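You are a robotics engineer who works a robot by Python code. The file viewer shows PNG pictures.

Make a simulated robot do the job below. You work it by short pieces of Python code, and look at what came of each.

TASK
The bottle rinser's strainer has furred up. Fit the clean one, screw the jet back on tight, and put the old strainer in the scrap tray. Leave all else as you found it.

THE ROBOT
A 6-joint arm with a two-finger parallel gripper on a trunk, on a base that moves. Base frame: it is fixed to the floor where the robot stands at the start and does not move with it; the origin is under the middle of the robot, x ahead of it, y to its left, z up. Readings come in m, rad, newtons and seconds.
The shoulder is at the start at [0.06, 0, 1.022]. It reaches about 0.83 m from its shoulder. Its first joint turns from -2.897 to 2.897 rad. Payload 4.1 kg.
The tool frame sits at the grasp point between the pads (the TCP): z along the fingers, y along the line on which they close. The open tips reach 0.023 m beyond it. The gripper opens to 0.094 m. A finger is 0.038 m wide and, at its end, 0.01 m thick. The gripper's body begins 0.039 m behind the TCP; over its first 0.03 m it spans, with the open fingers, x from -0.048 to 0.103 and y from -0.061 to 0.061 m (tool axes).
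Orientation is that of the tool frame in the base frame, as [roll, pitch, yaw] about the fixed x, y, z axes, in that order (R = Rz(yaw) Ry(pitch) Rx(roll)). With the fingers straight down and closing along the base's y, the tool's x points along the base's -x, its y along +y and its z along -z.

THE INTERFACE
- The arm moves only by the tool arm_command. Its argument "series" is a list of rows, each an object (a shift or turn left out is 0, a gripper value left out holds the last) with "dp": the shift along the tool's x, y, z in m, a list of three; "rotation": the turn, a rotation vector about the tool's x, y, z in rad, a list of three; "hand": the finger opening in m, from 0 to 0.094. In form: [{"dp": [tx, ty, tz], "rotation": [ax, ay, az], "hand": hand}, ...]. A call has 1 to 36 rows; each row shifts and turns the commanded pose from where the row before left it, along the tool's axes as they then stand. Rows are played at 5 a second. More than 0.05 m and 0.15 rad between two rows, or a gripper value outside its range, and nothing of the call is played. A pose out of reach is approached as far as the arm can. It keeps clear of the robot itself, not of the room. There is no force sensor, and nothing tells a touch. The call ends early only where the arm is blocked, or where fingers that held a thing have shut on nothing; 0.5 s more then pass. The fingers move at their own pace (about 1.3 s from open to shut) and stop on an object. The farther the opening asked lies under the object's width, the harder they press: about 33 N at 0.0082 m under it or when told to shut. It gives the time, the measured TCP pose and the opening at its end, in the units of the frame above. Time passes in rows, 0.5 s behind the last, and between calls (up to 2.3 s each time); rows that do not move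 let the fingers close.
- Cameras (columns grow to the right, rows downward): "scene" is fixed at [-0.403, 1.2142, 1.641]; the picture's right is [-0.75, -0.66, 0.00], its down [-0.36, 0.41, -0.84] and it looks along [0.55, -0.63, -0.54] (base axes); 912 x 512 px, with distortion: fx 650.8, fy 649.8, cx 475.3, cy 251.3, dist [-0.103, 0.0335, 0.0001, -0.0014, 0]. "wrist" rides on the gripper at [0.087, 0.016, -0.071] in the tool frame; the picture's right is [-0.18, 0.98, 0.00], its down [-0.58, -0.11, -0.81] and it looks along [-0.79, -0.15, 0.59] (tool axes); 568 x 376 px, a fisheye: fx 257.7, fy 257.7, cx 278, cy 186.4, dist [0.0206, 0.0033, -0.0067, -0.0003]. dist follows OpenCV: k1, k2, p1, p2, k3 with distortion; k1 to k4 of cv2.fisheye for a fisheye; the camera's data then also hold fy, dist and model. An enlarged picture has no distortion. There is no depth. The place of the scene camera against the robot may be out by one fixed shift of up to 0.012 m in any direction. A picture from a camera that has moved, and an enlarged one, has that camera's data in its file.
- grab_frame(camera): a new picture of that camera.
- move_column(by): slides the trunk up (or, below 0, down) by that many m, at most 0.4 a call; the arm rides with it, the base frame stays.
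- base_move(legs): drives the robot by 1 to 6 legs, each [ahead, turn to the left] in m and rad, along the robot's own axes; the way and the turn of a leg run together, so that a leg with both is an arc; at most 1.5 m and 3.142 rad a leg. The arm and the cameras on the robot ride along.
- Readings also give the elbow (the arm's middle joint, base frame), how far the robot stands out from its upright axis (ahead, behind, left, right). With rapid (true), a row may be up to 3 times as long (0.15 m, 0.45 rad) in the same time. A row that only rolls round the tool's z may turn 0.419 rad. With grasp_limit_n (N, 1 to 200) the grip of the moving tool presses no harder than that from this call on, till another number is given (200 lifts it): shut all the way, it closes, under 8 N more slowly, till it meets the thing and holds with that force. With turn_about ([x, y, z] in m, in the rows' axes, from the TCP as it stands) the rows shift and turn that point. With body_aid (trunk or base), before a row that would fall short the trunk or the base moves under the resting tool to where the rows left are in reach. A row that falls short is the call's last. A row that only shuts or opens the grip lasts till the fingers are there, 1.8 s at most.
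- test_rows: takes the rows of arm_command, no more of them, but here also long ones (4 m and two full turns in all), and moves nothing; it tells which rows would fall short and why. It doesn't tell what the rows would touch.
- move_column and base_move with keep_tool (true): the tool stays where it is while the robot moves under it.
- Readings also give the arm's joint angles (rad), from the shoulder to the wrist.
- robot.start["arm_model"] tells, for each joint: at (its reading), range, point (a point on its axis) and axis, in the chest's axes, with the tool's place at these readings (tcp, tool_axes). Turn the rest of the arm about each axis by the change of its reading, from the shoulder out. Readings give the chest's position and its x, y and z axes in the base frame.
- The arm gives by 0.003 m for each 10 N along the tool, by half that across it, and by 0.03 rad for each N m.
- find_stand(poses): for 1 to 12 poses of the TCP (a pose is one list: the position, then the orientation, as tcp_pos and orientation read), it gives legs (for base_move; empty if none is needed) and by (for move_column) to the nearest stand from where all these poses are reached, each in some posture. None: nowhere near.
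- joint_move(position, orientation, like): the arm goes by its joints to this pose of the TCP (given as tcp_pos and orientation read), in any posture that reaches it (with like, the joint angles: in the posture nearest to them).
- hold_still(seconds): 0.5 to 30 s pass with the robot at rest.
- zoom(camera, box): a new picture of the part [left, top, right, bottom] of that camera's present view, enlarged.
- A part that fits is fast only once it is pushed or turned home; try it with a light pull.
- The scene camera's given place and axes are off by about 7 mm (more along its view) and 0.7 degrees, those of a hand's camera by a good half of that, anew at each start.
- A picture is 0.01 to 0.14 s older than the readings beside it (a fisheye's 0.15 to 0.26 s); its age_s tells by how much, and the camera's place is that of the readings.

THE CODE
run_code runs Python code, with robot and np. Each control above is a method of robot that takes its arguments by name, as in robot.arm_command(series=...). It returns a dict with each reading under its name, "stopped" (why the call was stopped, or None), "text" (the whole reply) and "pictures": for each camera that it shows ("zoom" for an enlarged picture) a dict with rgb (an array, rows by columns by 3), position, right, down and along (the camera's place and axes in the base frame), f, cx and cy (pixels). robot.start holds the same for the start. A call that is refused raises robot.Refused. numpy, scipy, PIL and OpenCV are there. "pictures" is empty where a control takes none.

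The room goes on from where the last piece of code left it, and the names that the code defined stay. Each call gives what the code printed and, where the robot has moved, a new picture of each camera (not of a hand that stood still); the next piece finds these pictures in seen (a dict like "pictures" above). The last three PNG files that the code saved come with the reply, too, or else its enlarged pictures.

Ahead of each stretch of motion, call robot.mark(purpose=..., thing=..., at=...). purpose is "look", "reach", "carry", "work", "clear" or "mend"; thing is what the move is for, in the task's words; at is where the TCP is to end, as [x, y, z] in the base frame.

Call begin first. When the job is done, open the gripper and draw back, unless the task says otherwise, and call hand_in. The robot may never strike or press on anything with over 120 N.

Request:
begin()

```text
The code runs in /workdir/runs/start0.
t: 0.0
tcp_pos: [0.3793, -0.3207, 1.0567]
orientation: [-3.14, 0.0, -3.141]
opening: 0.0938
joint angles: [0.785, 0.283, 0.0, 1.625, 0.0, 1.234, -0.785]
elbow: [0.1475, -0.088, 1.3117]
trunk travel left (down, up): [-0.452, 0.138]
robot x, y, heading: [-0.0, -0.0022, 0.001]
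stands out: [0.432, 0.255, 0.268, 0.381]
chest position: [0.0013, -0.0005, 1.0204]
chest axes: [[1.0, 0.0, 0.0], [0.0, 1.0, 0.0], [0.0, 0.0, 1.0]]
at 0 s; pictures: scene, wrist
```

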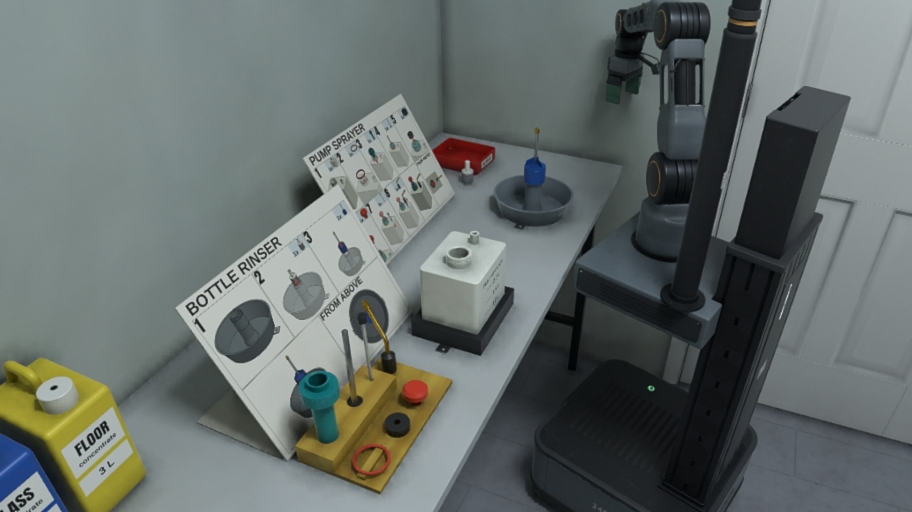

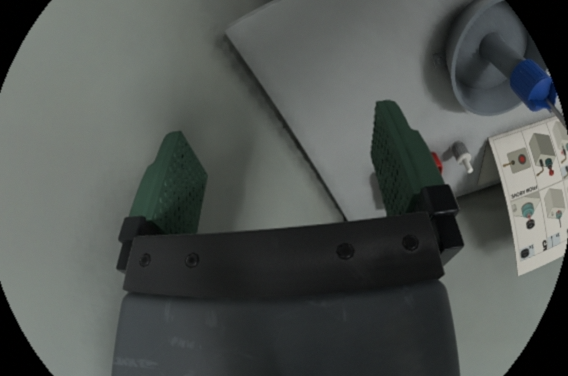

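```python
from PIL import Image
print(robot.start.keys())
print(robot.start['arm_model'])
def zs(cam,box,name):
    r=robot.zoom(camera=cam,box=box)
    p=r['pictures']['zoom']
    Image.fromarray(p['rgb']).save(name)
    return p
z1=zs('scene',[170,180,420,470],'z1.png')
z2=zs('scene',[420,115,590,235],'z2.png')
z3=zs('scene',[260,190,390,330],'z3.png')
print({k:(v if k!='rgb' else v.shape) for k,v in z2.items()})
for c in ('scene','wrist'): print({k:(v if k!='rgb' else v.shape) for k,v in robot.start['pictures'][c].items()})
```

```text
dict_keys(['stopped', 'text', 't', 'tcp_pos', 'orientation', 'opening', 'joint angles', 'elbow', 'trunk travel left (down, up)', 'robot x, y, heading', 'stands out', 'chest position', 'chest axes', 'pictures', 'arm_model'])
{'at': [0.7861, 0.28327, 0.0, 1.62455, 0.0, 1.23377, -0.7861], 'range': [[-2.86234, 2.86234], [-1.46608, 2.05949], [0.0, 0.0], [0.03491, 2.56563], [-2.86234, 2.86234], [-2.00713, 2.00713], [-3.00197, 3.00197]], 'point': [[0.06, 0.0, -0.1608], [0.06, 0.0, 0.0001], [0.0785, -0.0185, 0.09], [0.1463, -0.0863, 0.2897], [0.2266, -0.1668, 0.2882], [0.3793, -0.3198, 0.2124], [0.3793, -0.3198, 0.1424]], 'axis': [[0.0, 0.0, -1.0], [0.7076, 0.7066, 0.0], [0.0, 0.0, 0.0], [0.7076, 0.7066, 0.0], [0.6668, -0.6678, -0.3308], [0.7076, 0.7066, -0.0001], [-0.0001, 0.0, -1.0]], 'slides': [False, False, False, False, False, False, False], 'tcp': [0.3793, -0.3198, 0.0354], 'tool_axes': [[-1.0, 0.0, 0.0001], [0.0, 1.0, 0.0], [-0.0001, 0.0, -1.0]]}
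{'position': array([-0.403 ,  1.2142,  1.641 ]), 'right': array([-0.7547, -0.6561,  0.    ]), 'down': array([-0.3564,  0.4099, -0.8396]), 'along': array([ 0.5509, -0.6336, -0.5432]), 'f': 2755.8, 'cx': 328.4, 'cy': 582.9, 'age_s': 0.09, 'rgb': (514, 912, 3)}
{'position': array([-0.403 ,  1.2142,  1.641 ]), 'right': array([-0.7547, -0.6561,  0.    ]), 'down': array([-0.3564,  0.4099, -0.8396]), 'along': array([ 0.5509, -0.6336, -0.5432]), 'f': 650.8, 'cx': 475.3, 'cy': 251.3, 'fy': 649.8, 'dist': array([-1.03e-01,  3.35e-02,  1.00e-04, -1.40e-03,  0.00e+00]), 'model': 'radial', 'age_s': 0.09, 'rgb': (512, 912, 3)}
{'position': array([ 0.2922, -0.3025,  1.1285]), 'right': array([1.845e-01, 9.828e-01, 4.000e-04]), 'down': array([ 0.5817, -0.1096,  0.806 ]), 'along': array([ 0.7923, -0.1484, -0.5919]), 'f': 257.7, 'cx': 278.0, 'cy': 186.4, 'fy': 257.7, 'dist': array([ 0.0206,  0.0033, -0.0067, -0.0003]), 'model': 'fisheye', 'age_s': 0.198, 'rgb': (376, 568, 3)}
at 0 s; pictures: z1.png, z2.png, z3.png
```

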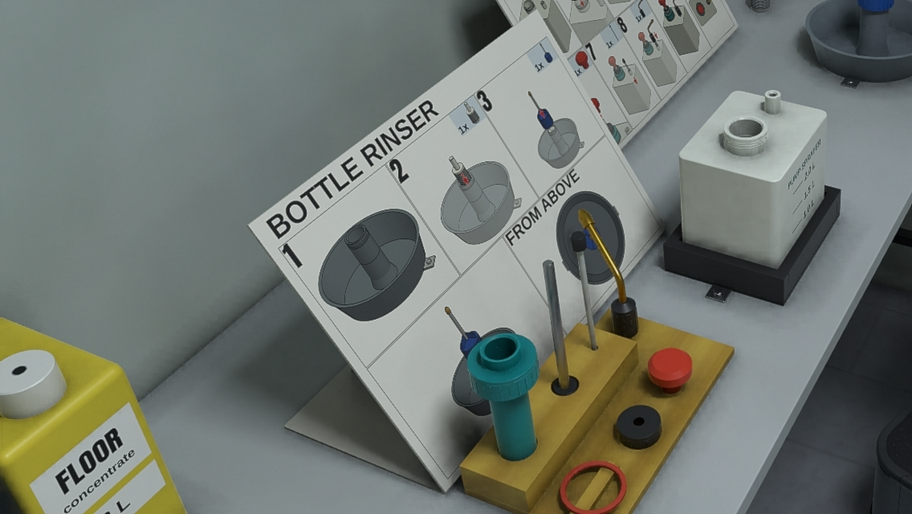

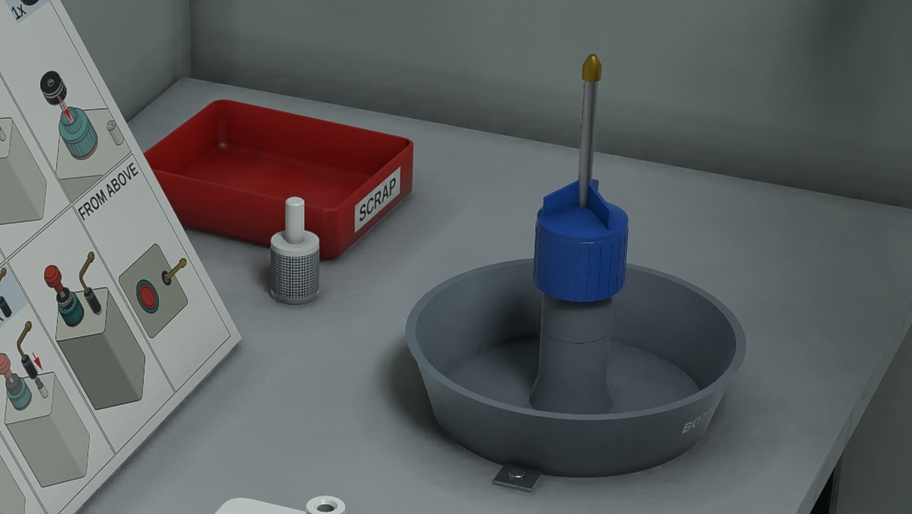

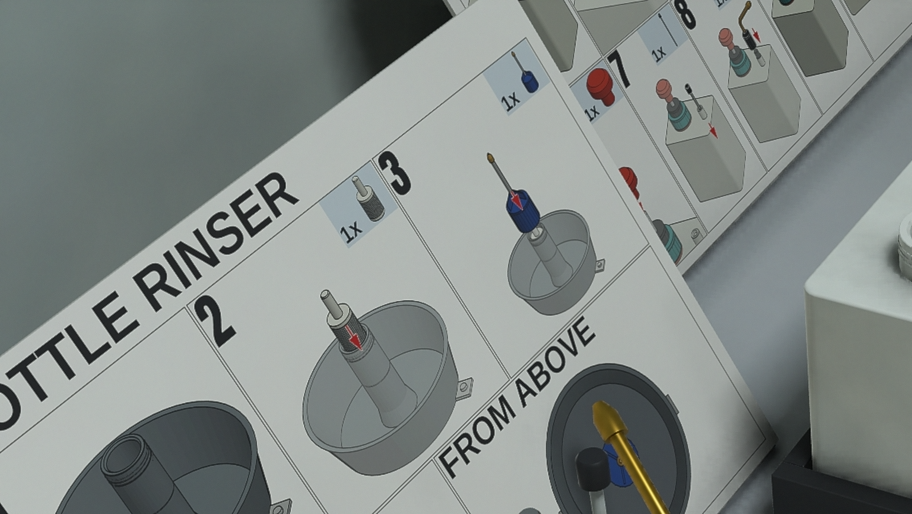

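```python
z4=zs('scene',[490,120,590,230],'z4.png')
z5=zs('wrist',[400,0,568,190],'z5.png')
z6=zs('scene',[445,150,495,190],'z6.png')
for z in (z4,z5,z6): print({k:(v if k!='rgb' else v.shape) for k,v in z.items()})
```

```text
{'position': array([-0.403 ,  1.2142,  1.641 ]), 'right': array([-0.7547, -0.6561,  0.    ]), 'down': array([-0.3564,  0.4099, -0.8396]), 'along': array([ 0.5509, -0.6336, -0.5432]), 'f': 3006.7, 'cx': 154.7, 'cy': 612.2, 'age_s': 0.09, 'rgb': (514, 912, 3)}
{'position': array([ 0.2922, -0.3025,  1.1285]), 'right': array([1.845e-01, 9.828e-01, 4.000e-04]), 'down': array([ 0.5817, -0.1096,  0.806 ]), 'along': array([ 0.7923, -0.1484, -0.5919]), 'f': 261.8, 'cx': 6.3, 'cy': 561.3, 'age_s': 0.198, 'rgb': (568, 568, 3)}
{'position': array([-0.403 ,  1.2142,  1.641 ]), 'right': array([-0.7547, -0.6561,  0.    ]), 'down': array([-0.3564,  0.4099, -0.8396]), 'along': array([ 0.5509, -0.6336, -0.5432]), 'f': 8310.0, 'cx': 523.4, 'cy': 1298.6, 'age_s': 0.09, 'rgb': (514, 912, 3)}
at 0 s; pictures: z4.png, z5.png, z6.png
```

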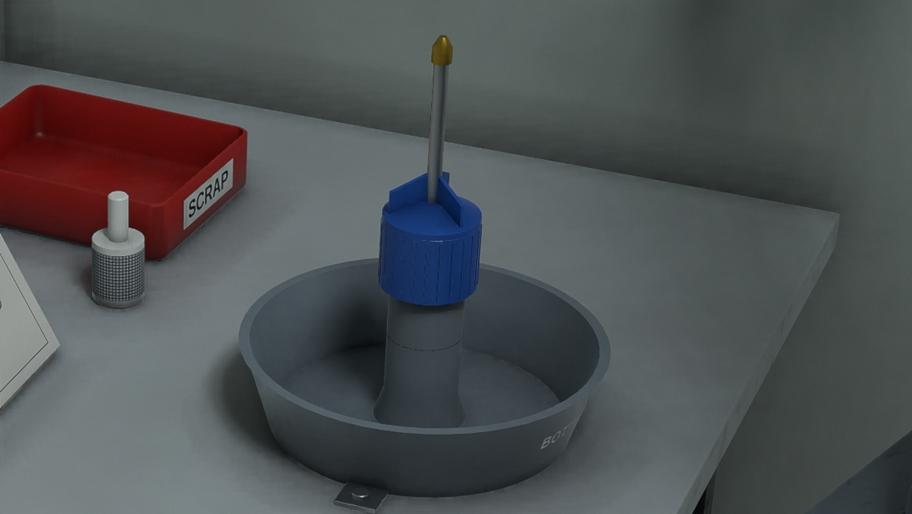

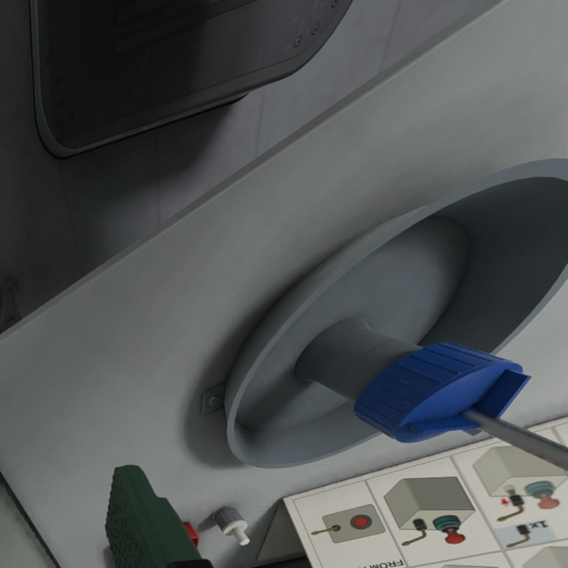

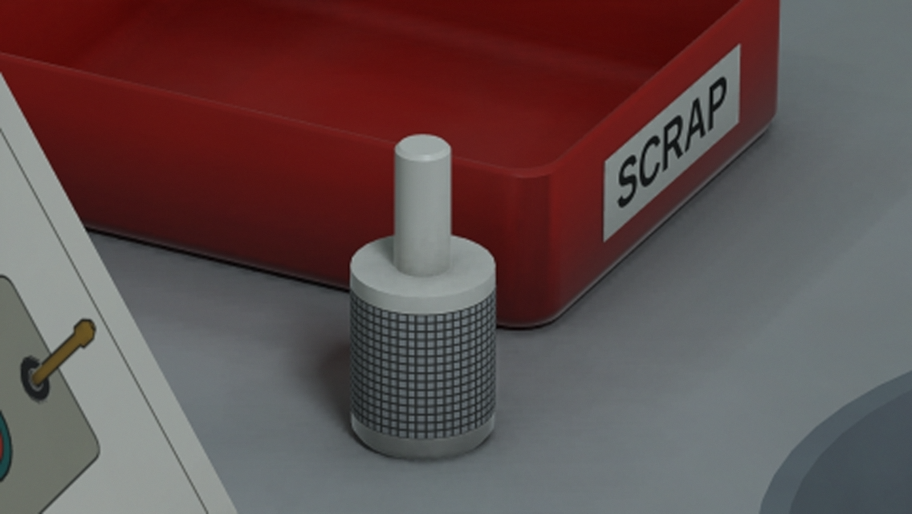

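```python
import cv2
from scipy.spatial.transform import Rotation as Rot
np.set_printoptions(precision=4,suppress=True,linewidth=150)
def Kof(p): return np.array([[p['f'],0,p['cx']],[0,p.get('fy',p['f']),p['cy']],[0,0,1.]])
def Rc(p): return np.array([p['right'],p['down'],p['along']],float).T
def ray(p,u,v):
    K=Kof(p); pt=np.array([[[u,v]]],float)
    m=p.get('model')
    if m=='fisheye':
        xd=np.array([(u-K[0,2])/K[0,0],(v-K[1,2])/K[1,1]]); td=np.linalg.norm(xd); k=p['dist']; t=td
        for _ in range(30): t=td/(1+k[0]*t**2+k[1]*t**4+k[2]*t**6+k[3]*t**8)
        d=np.r_[xd/max(td,1e-9)*np.sin(t),np.cos(t)]
    elif m=='radial':
        q=cv2.undistortPoints(pt,K,np.array(p['dist']))[0,0]; d=np.r_[q,1]
    else: d=np.array([(u-K[0,2])/K[0,0],(v-K[1,2])/K[1,1],1])
    d=Rc(p)@d
    return np.array(p['position'],float),d/np.linalg.norm(d)
def proj(p,X):
    X=np.atleast_2d(X); c=(X-np.array(p['position']))@Rc(p); K=Kof(p); m=p.get('model')
    if m=='fisheye':
        r=np.linalg.norm(c[:,:2],axis=1); t=np.arctan2(r,c[:,2]); k=p['dist']
        td=t*(1+k[0]*t**2+k[1]*t**4+k[2]*t**6+k[3]*t**8); q=c[:,:2]/r[:,None]*td[:,None]
    else:
        q=c[:,:2]/c[:,2:]
        if m=='radial':
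            return cv2.projectPoints(c,np.zeros(3),np.zeros(3),K,np.array(p['dist']))[0][:,0]
    return q*np.array([K[0,0],K[1,1]])+K[:2,2]
def tri(*rays):
    A=np.zeros((3,3));b=np.zeros(3)
    for o,d in rays:
        M=np.eye(3)-np.outer(d,d);A+=M;b+=M@o
    X=np.linalg.solve(A,b)
    return X,[np.linalg.norm(np.cross(X-o,d)) for o,d in rays]
def onz(p,u,v,z):
    o,d=ray(p,u,v); return o+d*(z-o[2])/d[2]
def crop(p,box,s,name,pts=None,gain=1):
    im=p['rgb'][box[1]:box[3],box[0]:box[2]]
    im=cv2.resize(np.clip(im.astype(float)*gain,0,255).astype(np.uint8),None,fx=s,fy=s,interpolation=cv2.INTER_CUBIC)
    if pts is not None:
        for q in pts:
            cv2.circle(im,(int(round((q[0]-box[0]+.5)*s-.5)),int(round((q[1]-box[1]+.5)*s-.5))),1,(255,0,255),-1)
    Image.fromarray(im).save(name)
S0=robot.start['pictures']['scene'];W0=robot.start['pictures']['wrist']
crop(W0,[400,0,568,190],5,'w.png',gain=1.3)
print('strainer top',tri(ray(z6,423,146),ray(z5,244.5,542)))
print('tube base',tri(ray(z4,433,201),ray(z5,468,414)))
print('table corner',tri(ray(z4,839,213),ray(W0,225,33)))
```

```text
strainer top (array([0.6712, 0.0034, 0.8742]), [np.float64(0.01196880772202087), np.float64(0.011968807722020794)])
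tube base (array([0.445 , 0.0022, 0.9427]), [np.float64(0.00990318125723093), np.float64(0.00990318125723101)])
table corner (array([ 0.3983, -0.3821,  0.8181]), [np.float64(0.010606726841907206), np.float64(0.010606726841907266)])
at 0 s; pictures: w.png
```

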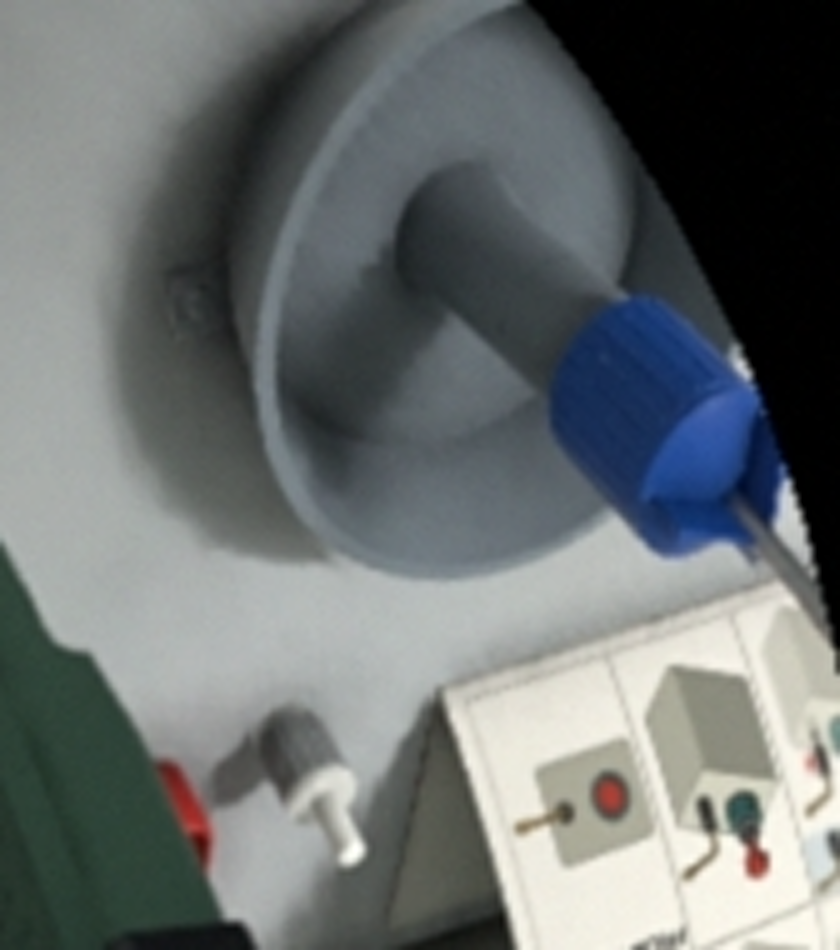

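```python
g0=zs('scene',[590,0,690,110],'g0.png')
z7=zs('scene',[212,295,280,365],'z7.png')
z8=zs('scene',[505,150,565,200],'z8.png')
tcp=np.array(robot.start['tcp_pos'])
print(proj(g0,[tcp,tcp+[0,0.047,-0.023],tcp+[0,-0.047,-0.023],W0['position']]))
```

```text
[[408.3322 446.7216]
 [363.1699 504.986 ]
 [442.0637 463.5834]
 [546.4936 365.4475]]
at 0 s; pictures: g0.png, z7.png, z8.png
```

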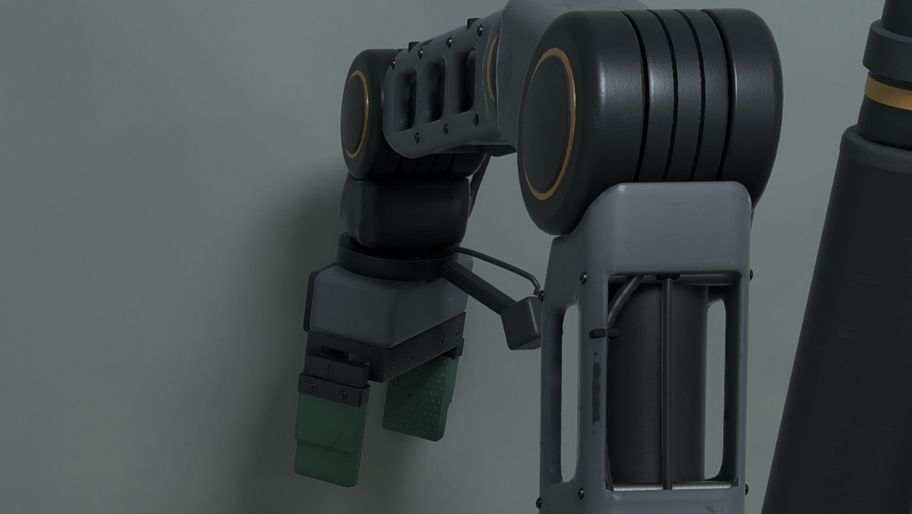

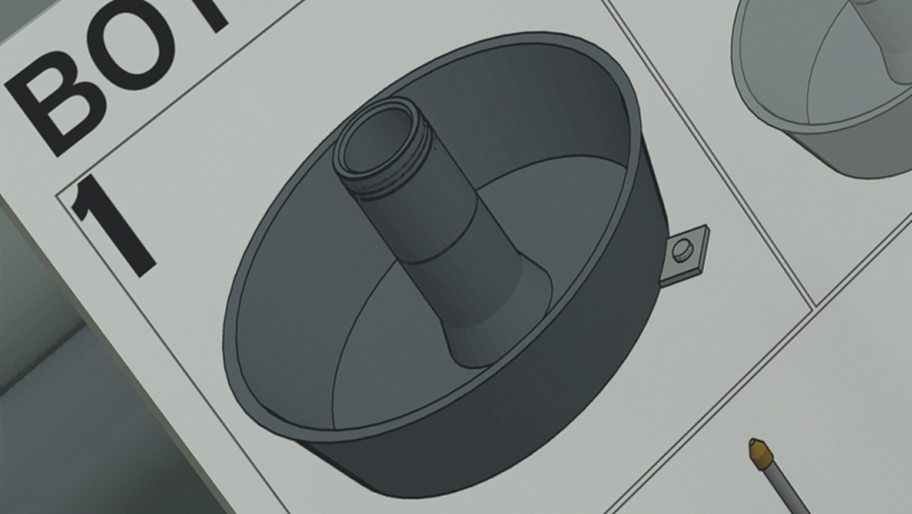

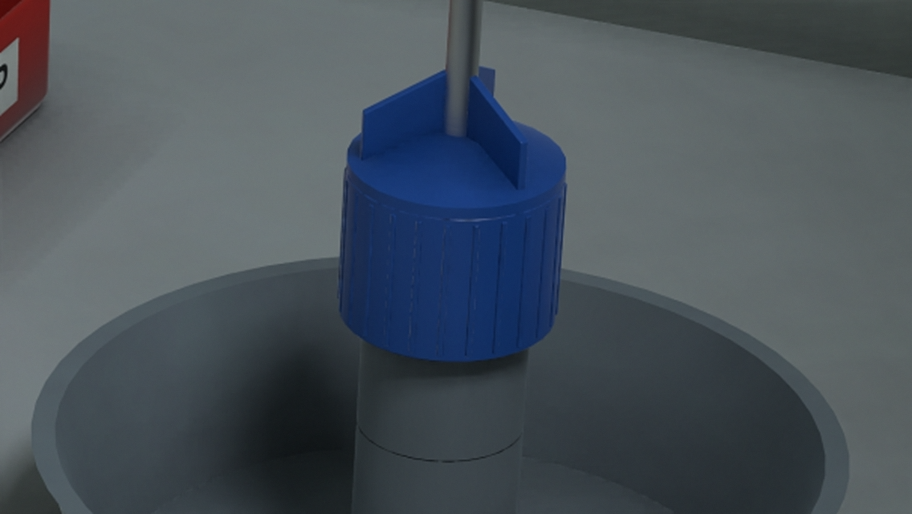

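```python
from scipy.optimize import least_squares
cal=[(g0,tcp+[0.018,0.057,-0.023],(295,472)),(g0,tcp+[-0.018,0.057,-0.023],(354,487)),(g0,tcp+[0.018,-0.047,-0.023],(384,428)),(g0,tcp+[-0.018,-0.047,-0.023],(437,441))]
for p,X,uv in cal: print(proj(p,X),uv)
SC=np.zeros(6)
def sc(p,c=None):
    c=SC if c is None else c
    q=dict(p);R=Rot.from_rotvec(c[:3]).as_matrix()
    for k in('right','down','along'): q[k]=R@p[k]
    q['position']=p['position']+c[3:];return q
def res(c):
    r=[(proj(sc(p,c),X)[0]-uv)/2 for p,X,uv in cal]
    return np.r_[np.concatenate(r),c[:3]/0.008,c[3:]/0.007]
SC=least_squares(res,np.zeros(6)).x;print(SC,res(SC))
print('strainer top',tri(ray(sc(z6),423,146),ray(z5,244.5,542)))
print('tube base',tri(ray(sc(z8),456,131),ray(z5,468,414)))
print('table corner',tri(ray(sc(z4),839,213),ray(W0,225,33)))
```

```text
[[327.7329 502.4155]] (295, 472)
[[381.4834 516.7915]] (354, 487)
[[415.8485 456.9601]] (384, 428)
[[468.5755 470.2816]] (437, 441)
[ 0.0043  0.0057 -0.0094 -0.0026  0.0002 -0.0036] [ 1.0044  0.4533 -1.6732  0.0611  0.4796 -0.2593  0.279  -0.1724  0.5408  0.718  -1.1722 -0.3725  0.0235 -0.5203]
strainer top (array([ 0.6583, -0.0019,  0.8693]), [np.float64(0.000516256621904246), np.float64(0.0005162566219046119)])
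tube base (array([ 0.4358, -0.0016,  0.9366]), [np.float64(0.0012491878224504993), np.float64(0.0012491878224504733)])
table corner (array([ 0.3919, -0.3908,  0.8002]), [np.float64(0.0016962811317110824), np.float64(0.0016962811317111086)])
at 0 s; pictures: none, as the robot has not moved
```

```python
AX=np.array([0.4358,-0.0016])
def onaxis(p,u,v,ax):
    o,d=ray(p,u,v); t=np.dot(ax-o[:2],d[:2])/np.dot(d[:2],d[:2]); return o+t*d
for n,p,uv in [('tip',z4,(443,36)),('nozzle bottom',z4,(442,62)),('nozL',z4,(432,58)),('nozR',z4,(453,58)),('tubeL',z8,(447,60)),('tubeR',z8,(478,60)),('cap top L',z8,(347,158)),('cap top R',z8,(567,168)),('cap bot L',z8,(339,308)),('cap bot R',z8,(557,318)),('seamL',z8,(356,419)),('seamR',z8,(524,428)),('rimL',z4,(238,340)),('rimR',z4,(611,352))]:
    X=onaxis(sc(p),*uv,AX);print(n,X,np.linalg.norm(X[:2]-AX))
ST=np.array([0.6583,-0.0019])
for n,p,uv in [('stemL',z6,(395,150)),('stemR',z6,(452,150)),('bodytopL',z6,(350,266)),('bodytopR',z6,(496,266)),('botL',z6,(352,428)),('botR',z6,(494,428))]:
    X=onaxis(sc(p),*uv,ST);print(n,X,np.linalg.norm(X[:2]-ST))
ZT=0.803
for n,p,uv,z in [('bracket',z4,(360,497),ZT+.002),('card corner',z2,(241,341),ZT),('card top',S0,(402,94),1.03),('tray near bot',z6,(535,326),ZT),('tray r bot',z6,(776,122),ZT),('tray top near',z2,(334,210),ZT+.035),('tray top r',z2,(414,141),ZT+.035),('tray top far',z2,(220,99),ZT+.035),('table far',z2,(183,78),ZT),('table edge',S0,(440,510),ZT),('tank base',S0,(514,302),ZT),('tank base2',S0,(481,356),ZT),('tank base3',S0,(412,333),ZT)]:
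    print(n,onz(sc(p),*uv,z))
```

```text
tip [ 0.4344 -0.0026  1.0296] 0.0017294061686305153
nozzle bottom [ 0.4342 -0.0027  1.0152] 0.001987725853539516
nozL [0.4385 0.0003 1.0172] 0.003328220818907366
nozR [ 0.4295 -0.0059  1.0177] 0.0075792830939758835
tubeL [ 0.4377 -0.0002  0.9543] 0.002372243742465084
tubeR [ 0.4316 -0.0045  0.9547] 0.005107111732464172
cap top L [0.4565 0.0132 0.9272] 0.02542283595382402
cap top R [ 0.4122 -0.0172  0.9273] 0.028286653245855883
cap bot L [0.4566 0.0134 0.8862] 0.025643061707474372
cap bot R [ 0.4122 -0.0173  0.8863] 0.028319568220406575
seamL [0.4522 0.01   0.8553] 0.02007737257320655
seamR [ 0.4176 -0.0138  0.8551] 0.02196193122416344
rimL [0.5153 0.062  0.8491] 0.10181855028635367
rimR [ 0.3469 -0.0543  0.8532] 0.10335465645210225
stemL [0.663  0.0022 0.8689] 0.006241059985724268
stemR [ 0.6538 -0.0058  0.8689] 0.005915132768944768
bodytopL [0.6703 0.0088 0.8417] 0.016107373537337884
bodytopR [ 0.6467 -0.0119  0.8415] 0.01529214979272082
botL [0.6703 0.0088 0.8027] 0.016059297882854356
botR [ 0.647  -0.0116  0.8025] 0.014845843327370711
bracket [0.4052 0.0927 0.805 ]
card corner [0.6419 0.0703 0.803 ]
card top [0.8515 0.0464 1.03  ]
tray near bot [ 0.6715 -0.0541  0.803 ]
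tray r bot [ 0.6972 -0.1709  0.803 ]
tray top near [ 0.6736 -0.0582  0.838 ]
tray top r [ 0.7028 -0.1789  0.838 ]
tray top far [ 0.8548 -0.1445  0.838 ]
table far [ 0.9583 -0.215   0.803 ]
table edge [0.0072 0.8081 0.803 ]
tank base [0.2309 0.3418 0.803 ]
tank base2 [0.1766 0.5134 0.803 ]
tank base3 [0.3221 0.5508 0.803 ]
at 0 s; pictures: none, as the robot has not moved
```

```python
AM=robot.start['arm_model']
q0=np.array(AM['at']);RNG=np.array(AM['range']);PT=np.array(AM['point']);AXS=np.array(AM['axis'])
CH=np.array(robot.start['chest position'])
def fk(q,ch=None,full=False):
    ch=CH if ch is None else ch
    R=np.eye(3);t=np.zeros(3);pts=[]
    for i in range(7):
        pts.append(R@PT[i]+t+ch)
        if i==2: continue
        Ri=Rot.from_rotvec(AXS[i]/np.linalg.norm(AXS[i])*(q[i]-q0[i])).as_matrix()
        t=t+R@(PT[i]-Ri@PT[i]);R=R@Ri
    p=R@np.array(AM['tcp'])+t+ch;Rt=R@np.array(AM['tool_axes']).T
    return (p,Rt,pts) if full else (p,Rt)
IDX=[0,1,3,4,5,6]
def ik(p,R,qi,ch=None):
    def f(x):
        q=np.zeros(7);q[IDX]=x;pp,RR=fk(q,ch)
        return np.r_[pp-p,0.3*Rot.from_matrix(RR@R.T).as_rotvec()]
    s=least_squares(f,np.array(qi)[IDX]);q=np.zeros(7);q[IDX]=s.x
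    m=np.minimum(q-RNG[:,0],RNG[:,1]-q)[IDX].min()
    return q,np.linalg.norm(s.fun),m
R0=np.diag([-1.,1,-1])
def Rt(psi,th=0): return (Rot.from_euler('z',psi)*Rot.from_euler('y',-th)).as_matrix()@R0
D=np.radians
AX=np.array([0.4343,-0.002])
def side(psi,h=0.008,z=0.921,th=D(58)): return np.r_[AX-h*np.array([np.cos(psi),np.sin(psi)]),z],Rt(psi,th)
print(Rt(0,D(58)))
q=q0.copy()
for a in range(140,-100,-15):
    q,e,m=ik(*side(D(a)),q);print(a,q,round(e,4),round(m,2))
for P in ([.434,0,1.01],[.434,0,1.08],[.658,0,.86],[.76,-.1,.89],[.48,-.19,.93]):
    print(P,ik(np.array(P),Rt(0),q0))
g1=zs('scene',[600,45,655,105],'g1.png')
```

```text
[[-0.5299  0.      0.848 ]
 [ 0.      1.      0.    ]
 [-0.848   0.     -0.5299]]
140 [ 0.2057  0.7478  0.      1.5981  0.4185  1.7345 -2.7923] 0.0 0.21
125 [ 0.2754  0.6911  0.      1.7054  0.5671  1.6267 -2.6979] 0.0 0.3
110 [ 0.3379  0.6231  0.      1.8335  0.7173  1.5005 -2.6292] 0.0 0.37
95 [ 0.3901  0.5472  0.      1.9756  0.8785  1.3637 -2.5872] 0.0 0.41
80 [ 0.427   0.4662  0.      2.1251  1.0624  1.2229 -2.573 ] 0.0 0.43
65 [ 0.4418  0.3834  0.      2.2756  1.2842  1.0847 -2.5892] 0.0 0.29
50 [ 0.4245  0.3024  0.      2.4196  1.5628  0.9555 -2.6406] 0.0 0.15
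35 [ 0.3621  0.2283  0.      2.5469  1.9208  0.8425 -2.7337] 0.0 0.02
20 [ 0.243   0.1698  0.      2.6438  2.3792  0.755  -2.8761] 0.0 -0.08
5 [ 0.0711  0.1387  0.      2.6936  2.9345  0.7082 -3.0676] 0.0 -0.13
-10 [-0.1187  0.1444  0.      2.6845  3.5239  0.717  -3.2771] 0.0 -0.66
-25 [-0.277   0.1852  0.      2.6189  4.0535  0.778  -3.4553] 0.0 -1.19
-40 [-0.3784  0.2495  0.      2.5112  4.4802  0.8744 -3.5821] 0.0 -1.62
-55 [-0.4258  0.3264  0.      2.3775  4.8119  0.9931 -3.6619] 0.0 -1.95
-70 [-0.4322  0.4085  0.      2.2307  5.0711  1.1257 -3.7021] 0.0 -2.21
-85 [-0.4098  0.491   0.      2.0797  5.2798  1.2654 -3.7088] 0.0 -2.42
[0.434, 0, 1.01] (array([-0.0014,  0.0916,  0.    ,  2.0154,  0.0001,  1.0345,  0.0014]), np.float64(5.252722467351649e-10), np.float64(0.5501947862660974))
[0.434, 0, 1.08] (array([-0.0014,  0.0193,  0.    ,  1.8813,  0.0001,  1.2409,  0.0014]), np.float64(1.3732985821374697e-10), np.float64(0.6843792455793343))
[0.658, 0, 0.86] (array([-0.0009,  0.9928,  0.    ,  1.0585,  0.0001,  1.0902,  0.0009]), np.float64(1.8837257142033703e-13), np.float64(0.9169554127299093))
[0.76, -0.1, 0.89] (array([ 0.1414,  1.3889,  0.    ,  0.2224,  0.0001,  1.4511, -0.1414]), np.float64(0.04668440724161439), np.float64(0.18750124192921852))
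[0.48, -0.19, 0.93] (array([ 0.4249,  0.4592,  0.    ,  1.7691,  0.0001,  0.9133, -0.425 ]), np.float64(5.994010283864972e-10), np.float64(0.7965533692653342))
at 0 s; pictures: g1.png
```

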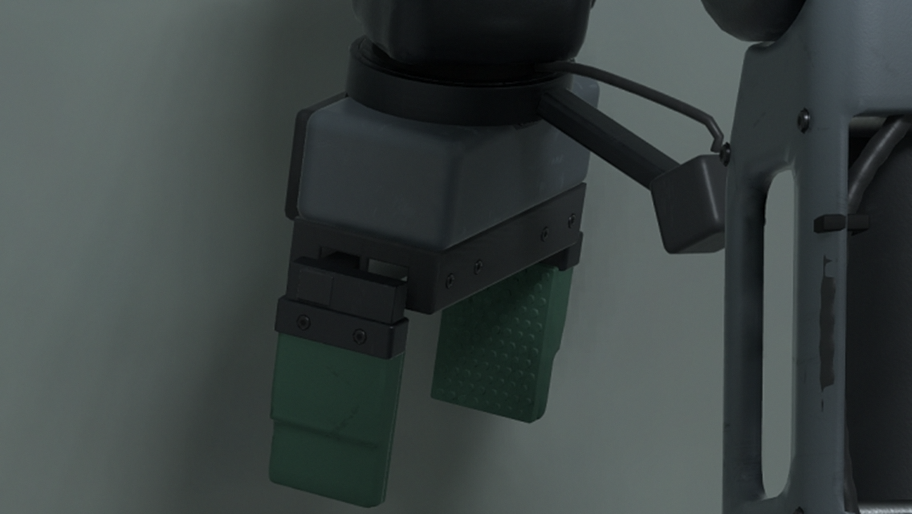

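```python
from scipy.spatial.transform import Slerp
def pose(r): return np.array(r['tcp_pos']),Rot.from_euler('xyz',r['orientation']).as_matrix()
CUR=list(pose(robot.start)); LAST=robot.start; LOG=[]
def rows_of(poses,start=None):
    p,R=CUR if start is None else start; rows=[]
    for P in poses:
        row={'dp':[float(x) for x in R.T@(P[0]-p)],'rotation':[float(x) for x in Rot.from_matrix(R.T@P[1]).as_rotvec()]}
        if len(P)>2 and P[2] is not None: row['hand']=float(P[2])
        rows.append(row);p,R=P[0],P[1]
    return rows
def ease(s): return 0.5*s+0.5*(3*s*s-2*s**3)
def seg(a,b,n=None,v=0.03,w=0.11,hand=None,via=None):
    a0,b0=np.array(a[0],float),np.array(b[0],float)
    rv=Rot.from_matrix(a[1].T@b[1]).as_rotvec()
    C=[a0]+[np.array(x,float) for x in (via or [])]+[b0]
    ts=np.linspace(0,1,201)
    from math import comb
    m=len(C)-1;B=sum(comb(m,i)*np.outer(ts**i*(1-ts)**(m-i),C[i]) for i in range(m+1))
    L=np.r_[0,np.cumsum(np.linalg.norm(np.diff(B,axis=0),axis=1))]
    if n is None: n=max(1,int(np.ceil(max(L[-1]/v,np.linalg.norm(rv)/w))))
    out=[]
    for i in range(1,n+1):
        s=ease(i/n);p=np.array([np.interp(s*L[-1],L,B[:,k]) for k in range(3)]) if L[-1]>1e-9 else b0
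        out.append((p,a[1]@Rot.from_rotvec(rv*s).as_matrix(),hand))
    return out
def go(poses,**kw):
    global CUR,LAST
    r=robot.arm_command(series=rows_of(poses),**kw);LAST=r
    CUR=[np.array(poses[-1][0]),poses[-1][1]]
    p,R=pose(r)
    print('t',r['t'],'stop',r['stopped'],'tcp',p,'err',p-CUR[0],'roterr',Rot.from_matrix(R@CUR[1].T).as_rotvec(),'open',r['opening'],'q',r['joint angles'])
    if r['stopped']: print(r['text']); CUR=[p,R]
    LOG.append(r);return r
def sim(poses):
    q=np.array(LAST['joint angles']);ch=np.array(LAST['chest position'])
    for P in poses:
        q,e,m=ik(P[0],P[1],q,ch);print(P[0],q,round(e,4),round(m,2),'wrist',P[0]-0.177*P[1][:,2])
G=side(D(55))
pre=(G[0]-0.065*G[1][:,2],G[1])
path=seg(CUR,pre,hand=0.094)
sim(path)
print(robot.test_rows(series=rows_of(path))['text'])
```

```text
[ 0.3802 -0.3082  1.052 ] [ 0.7859  0.2505  0.      1.6814  0.0497  1.1952 -0.8454] 0.0 0.81 wrist [ 0.3725 -0.3121  1.2287]
[ 0.3813 -0.2917  1.0457] [ 0.7827  0.215   0.      1.7506  0.1199  1.1481 -0.9262] 0.0 0.82 wrist [ 0.3639 -0.3016  1.2215]
[ 0.3827 -0.2718  1.0382] [ 0.7788  0.1776  0.      1.8289  0.209   1.0985 -1.0317] 0.0 0.74 wrist [ 0.3541 -0.2895  1.2119]
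[ 0.3843 -0.2495  1.0297] [ 0.7739  0.1422  0.      1.9118  0.3155  1.0519 -1.1615] 0.0 0.65 wrist [ 0.344  -0.2767  1.1999]
[ 0.386  -0.2253  1.0205] [ 0.7672  0.1125  0.      1.9952  0.437   1.0137 -1.3136] 0.0 0.57 wrist [ 0.3341 -0.2636  1.1854]
[ 0.3878 -0.2     1.0109] [ 0.758   0.0916  0.      2.0757  0.5686  0.9878 -1.4832] 0.0 0.49 wrist [ 0.3254 -0.2505  1.1687]
[ 0.3896 -0.1744  1.0012] [ 0.7454  0.0816  0.      2.1503  0.7038  0.9765 -1.6632] 0.0 0.42 wrist [ 0.3182 -0.2376  1.1503]
[ 0.3914 -0.1491  0.9916] [ 0.7287  0.0839  0.      2.2165  0.8348  0.9798 -1.845 ] 0.0 0.35 wrist [ 0.3131 -0.2252  1.1309]
[ 0.3931 -0.1249  0.9825] [ 0.7079  0.0979  0.      2.2722  0.9549  0.9954 -2.0199] 0.0 0.29 wrist [ 0.31   -0.2133  1.1113]
[ 0.3947 -0.1026  0.974 ] [ 0.6838  0.1216  0.      2.3165  1.0589  1.0199 -2.1805] 0.0 0.25 wrist [ 0.3088 -0.2022  1.0924]
[ 0.396  -0.0828  0.9665] [ 0.6582  0.1515  0.      2.3493  1.1442  1.0488 -2.3205] 0.0 0.22 wrist [ 0.3091 -0.1921  1.0752]
[ 0.3972 -0.0662  0.9602] [ 0.6334  0.1826  0.      2.3716  1.2096  1.0776 -2.4349] 0.0 0.19 wrist [ 0.3104 -0.1834  1.0605]
[ 0.3981 -0.0537  0.9554] [ 0.6126  0.2099  0.      2.3852  1.2555  1.1019 -2.5198] 0.0 0.18 wrist [ 0.312  -0.1767  1.0492]
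every row is in reach
at 0 s; pictures: scene, wrist
```

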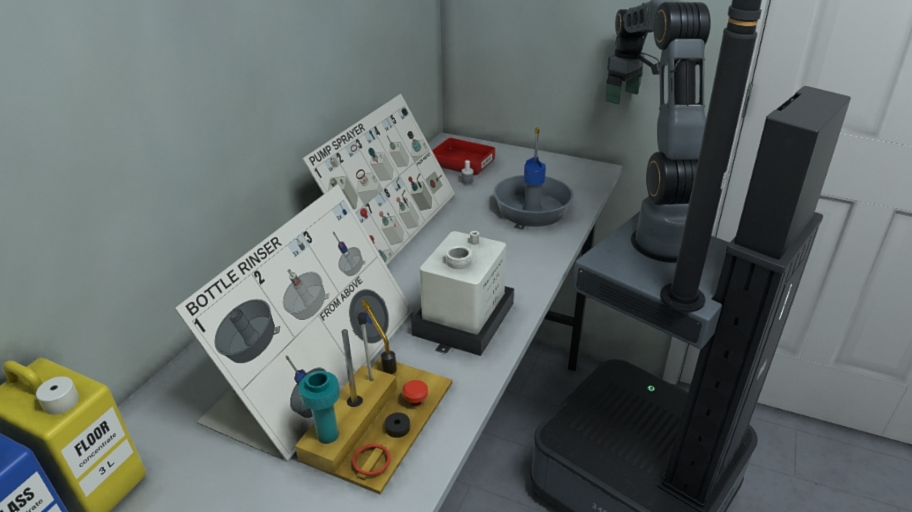

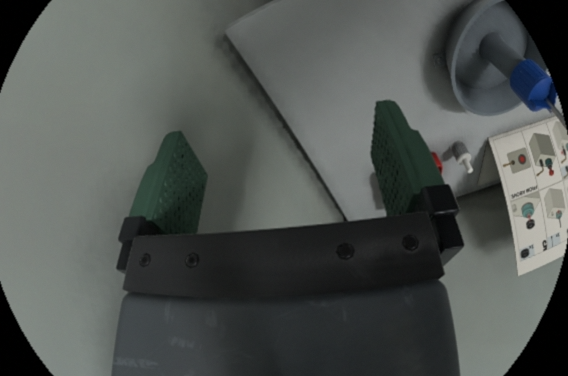

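```python
BOX=[505,150,565,200]
def avgz(cam,box,n=4):
    ps=[robot.zoom(camera=cam,box=box)['pictures']['zoom'] for _ in range(n)]
    p=dict(ps[0]);p['rgb']=np.mean([x['rgb'] for x in ps],axis=0).round().astype(np.uint8);return p
REF=avgz('scene',BOX); REFT=avgz('scene',[505,120,565,170])
robot.mark(purpose='reach',thing='jet',at=[float(x) for x in pre[0]])
r=go(path)
W1=r['pictures']['wrist'] if 'wrist' in r['pictures'] else robot.grab_frame(camera='wrist')['pictures']['wrist'];P1=pose(r)
a1=zs('scene',[500,110,640,230],'a1.png')
crop(W1,[0,0,568,376],2,'w.png')
```

```text
t 3.1 stop None tcp [ 0.3998 -0.053   0.9602] err [0.0017 0.0007 0.0048] roterr [ 0.0009  0.0017 -0.0013] open 0.0938 q [0.609, 0.204, 0.0, 2.377, 1.253, 1.103, -2.503]
at 3 s; pictures: scene, wrist, a1.png, w.png
```

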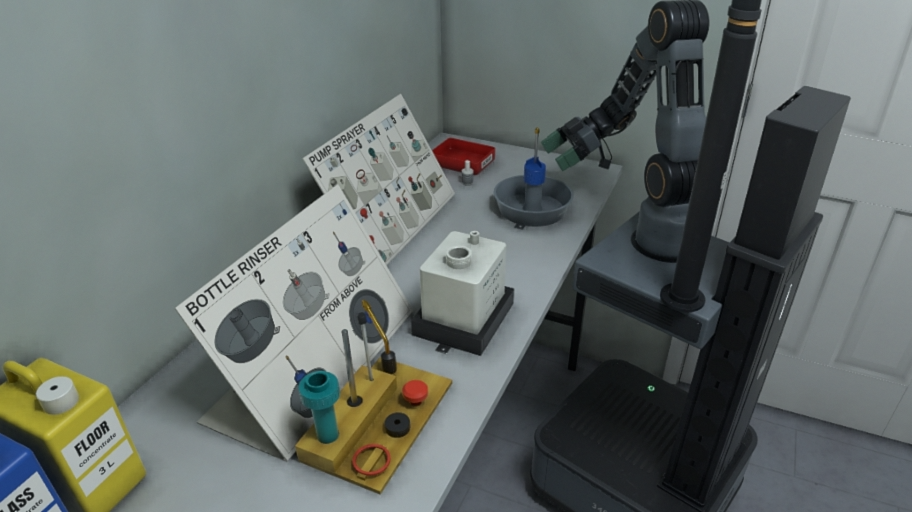

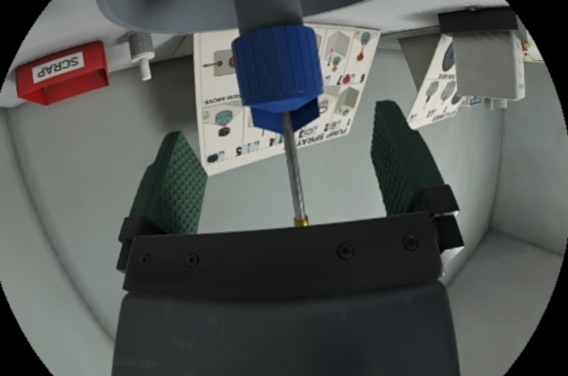

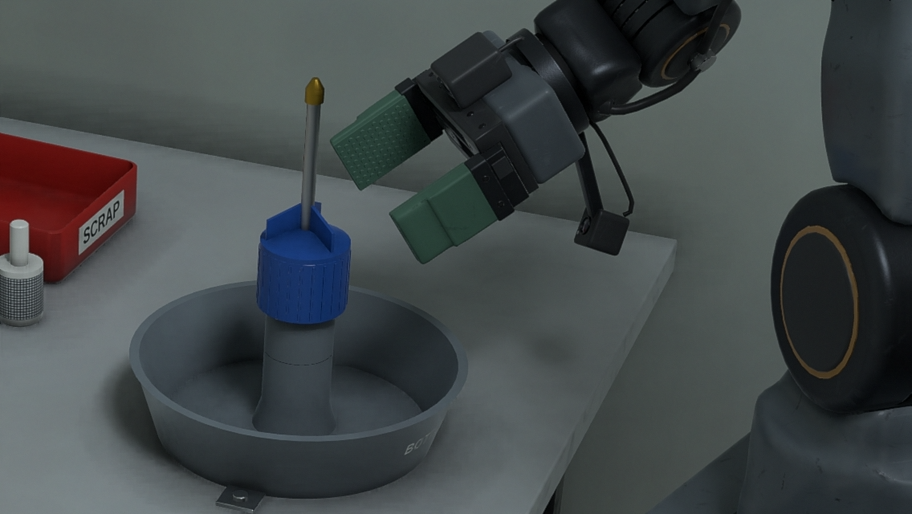

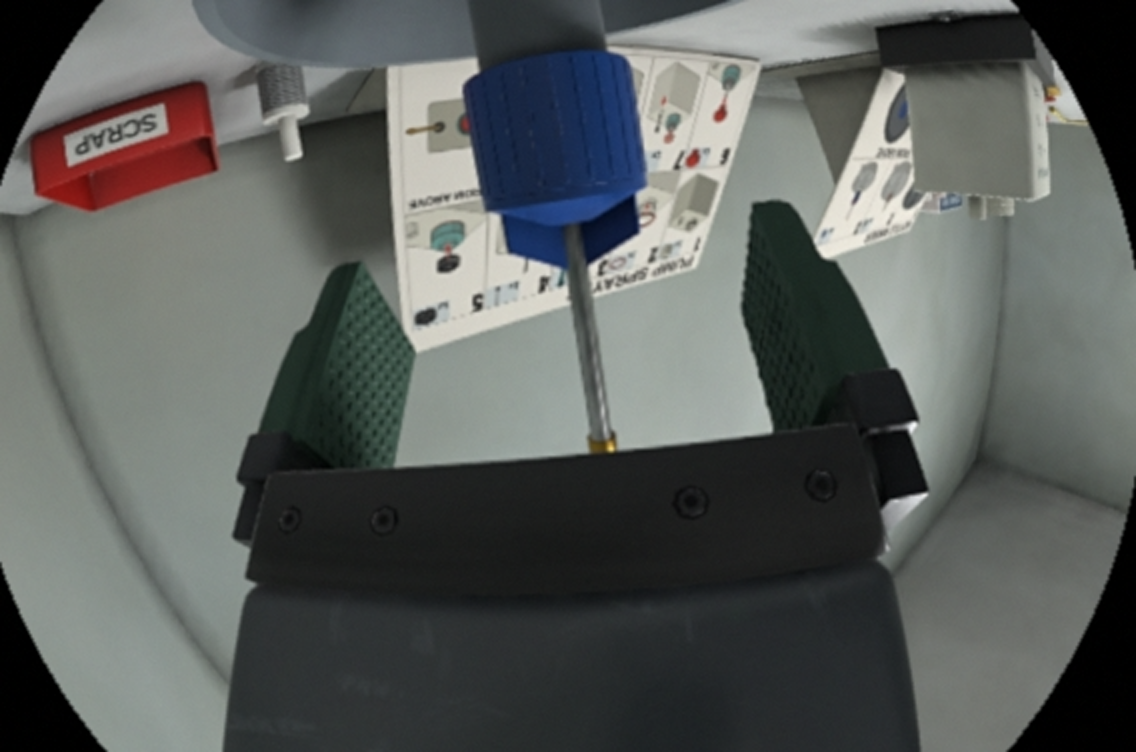

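```python
print(r['text'])
g=robot.grab_frame(camera='wrist');print(g['text'])
print(fk(np.array(r['joint angles']),np.array(r['chest position'])))
for W,P in((W0,pose(robot.start)),(W1,P1),(g['pictures']['wrist'],P1),(seen['wrist'],P1)):
    print(P[1].T@(W['position']-P[0]),(P[1].T@Rc(W)).T.ravel())
a2=avgz('scene',[520,120,600,190]);Image.fromarray(a2['rgb']).save('a2.png')
```

```text
t: 3.1
tcp_pos: [0.3998, -0.053, 0.9602]
orientation: [3.138, 1.012, -2.186]
opening: 0.0938
joint angles: [0.609, 0.204, 0.0, 2.377, 1.253, 1.103, -2.503]
elbow: [0.1396, -0.0566, 1.3193]
joints allow a turn about the tool's z of: [5.411, -0.349]
trunk travel left (down, up): [-0.452, 0.138]
robot x, y, heading: [-0.0, -0.0022, 0.001]
stands out: [0.463, 0.255, 0.268, 0.268]
chest position: [0.0013, -0.0005, 1.0205]
chest axes: [[1.0, 0.0, 0.0], [0.0, 1.0, 0.0], [0.0, 0.0, 1.0]]
taken
(array([ 0.4006, -0.0542,  0.959 ]), array([[-0.3056, -0.8177,  0.4878],
       [-0.4334,  0.5757,  0.6934],
       [-0.8478,  0.0005, -0.5303]]))
[ 0.0871  0.0181 -0.0718] [-0.1851  0.9827 -0.002  -0.5816 -0.1112 -0.8058 -0.7922 -0.1479  0.5921]
[ 0.0864  0.0181 -0.0717] [-0.183   0.9832  0.0007 -0.5816 -0.1077 -0.8063 -0.7926 -0.1479  0.5916]
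[ 0.0864  0.0181 -0.0717] [-0.183   0.9832  0.0007 -0.5816 -0.1077 -0.8063 -0.7926 -0.1479  0.5916]
[ 0.0864  0.0181 -0.0717] [-0.183   0.9832  0.0007 -0.5816 -0.1077 -0.8063 -0.7926 -0.1479  0.5916]
at 3 s; pictures: a2.png
```

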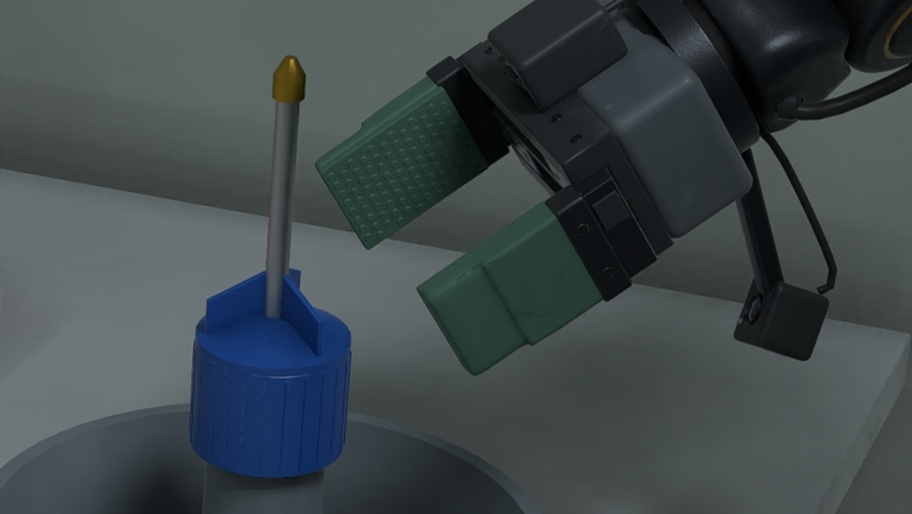

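```python
def avgf(cam,n=5):
    ps=[robot.grab_frame(camera=cam)['pictures'][cam] for _ in range(n)]
    p=dict(ps[0]);p['rgb']=np.mean([x['rgb'] for x in ps],axis=0).round().astype(np.uint8);return p
W1=avgf('wrist')
def sv(p,name,gain=1,gamma=1):
    Image.fromarray(np.clip(255*(p['rgb']/255.)**gamma*gain,0,255).astype(np.uint8)).save(name)
wa=avgz('wrist',[110,120,270,280]);sv(wa,'wa.png',1,.6)
wb=avgz('wrist',[300,90,480,270]);sv(wb,'wb.png',1,.6)
wc=avgz('wrist',[170,0,400,230]);sv(wc,'wc.png',1,.7)
```

```text
at 3 s; pictures: wa.png, wb.png, wc.png
```

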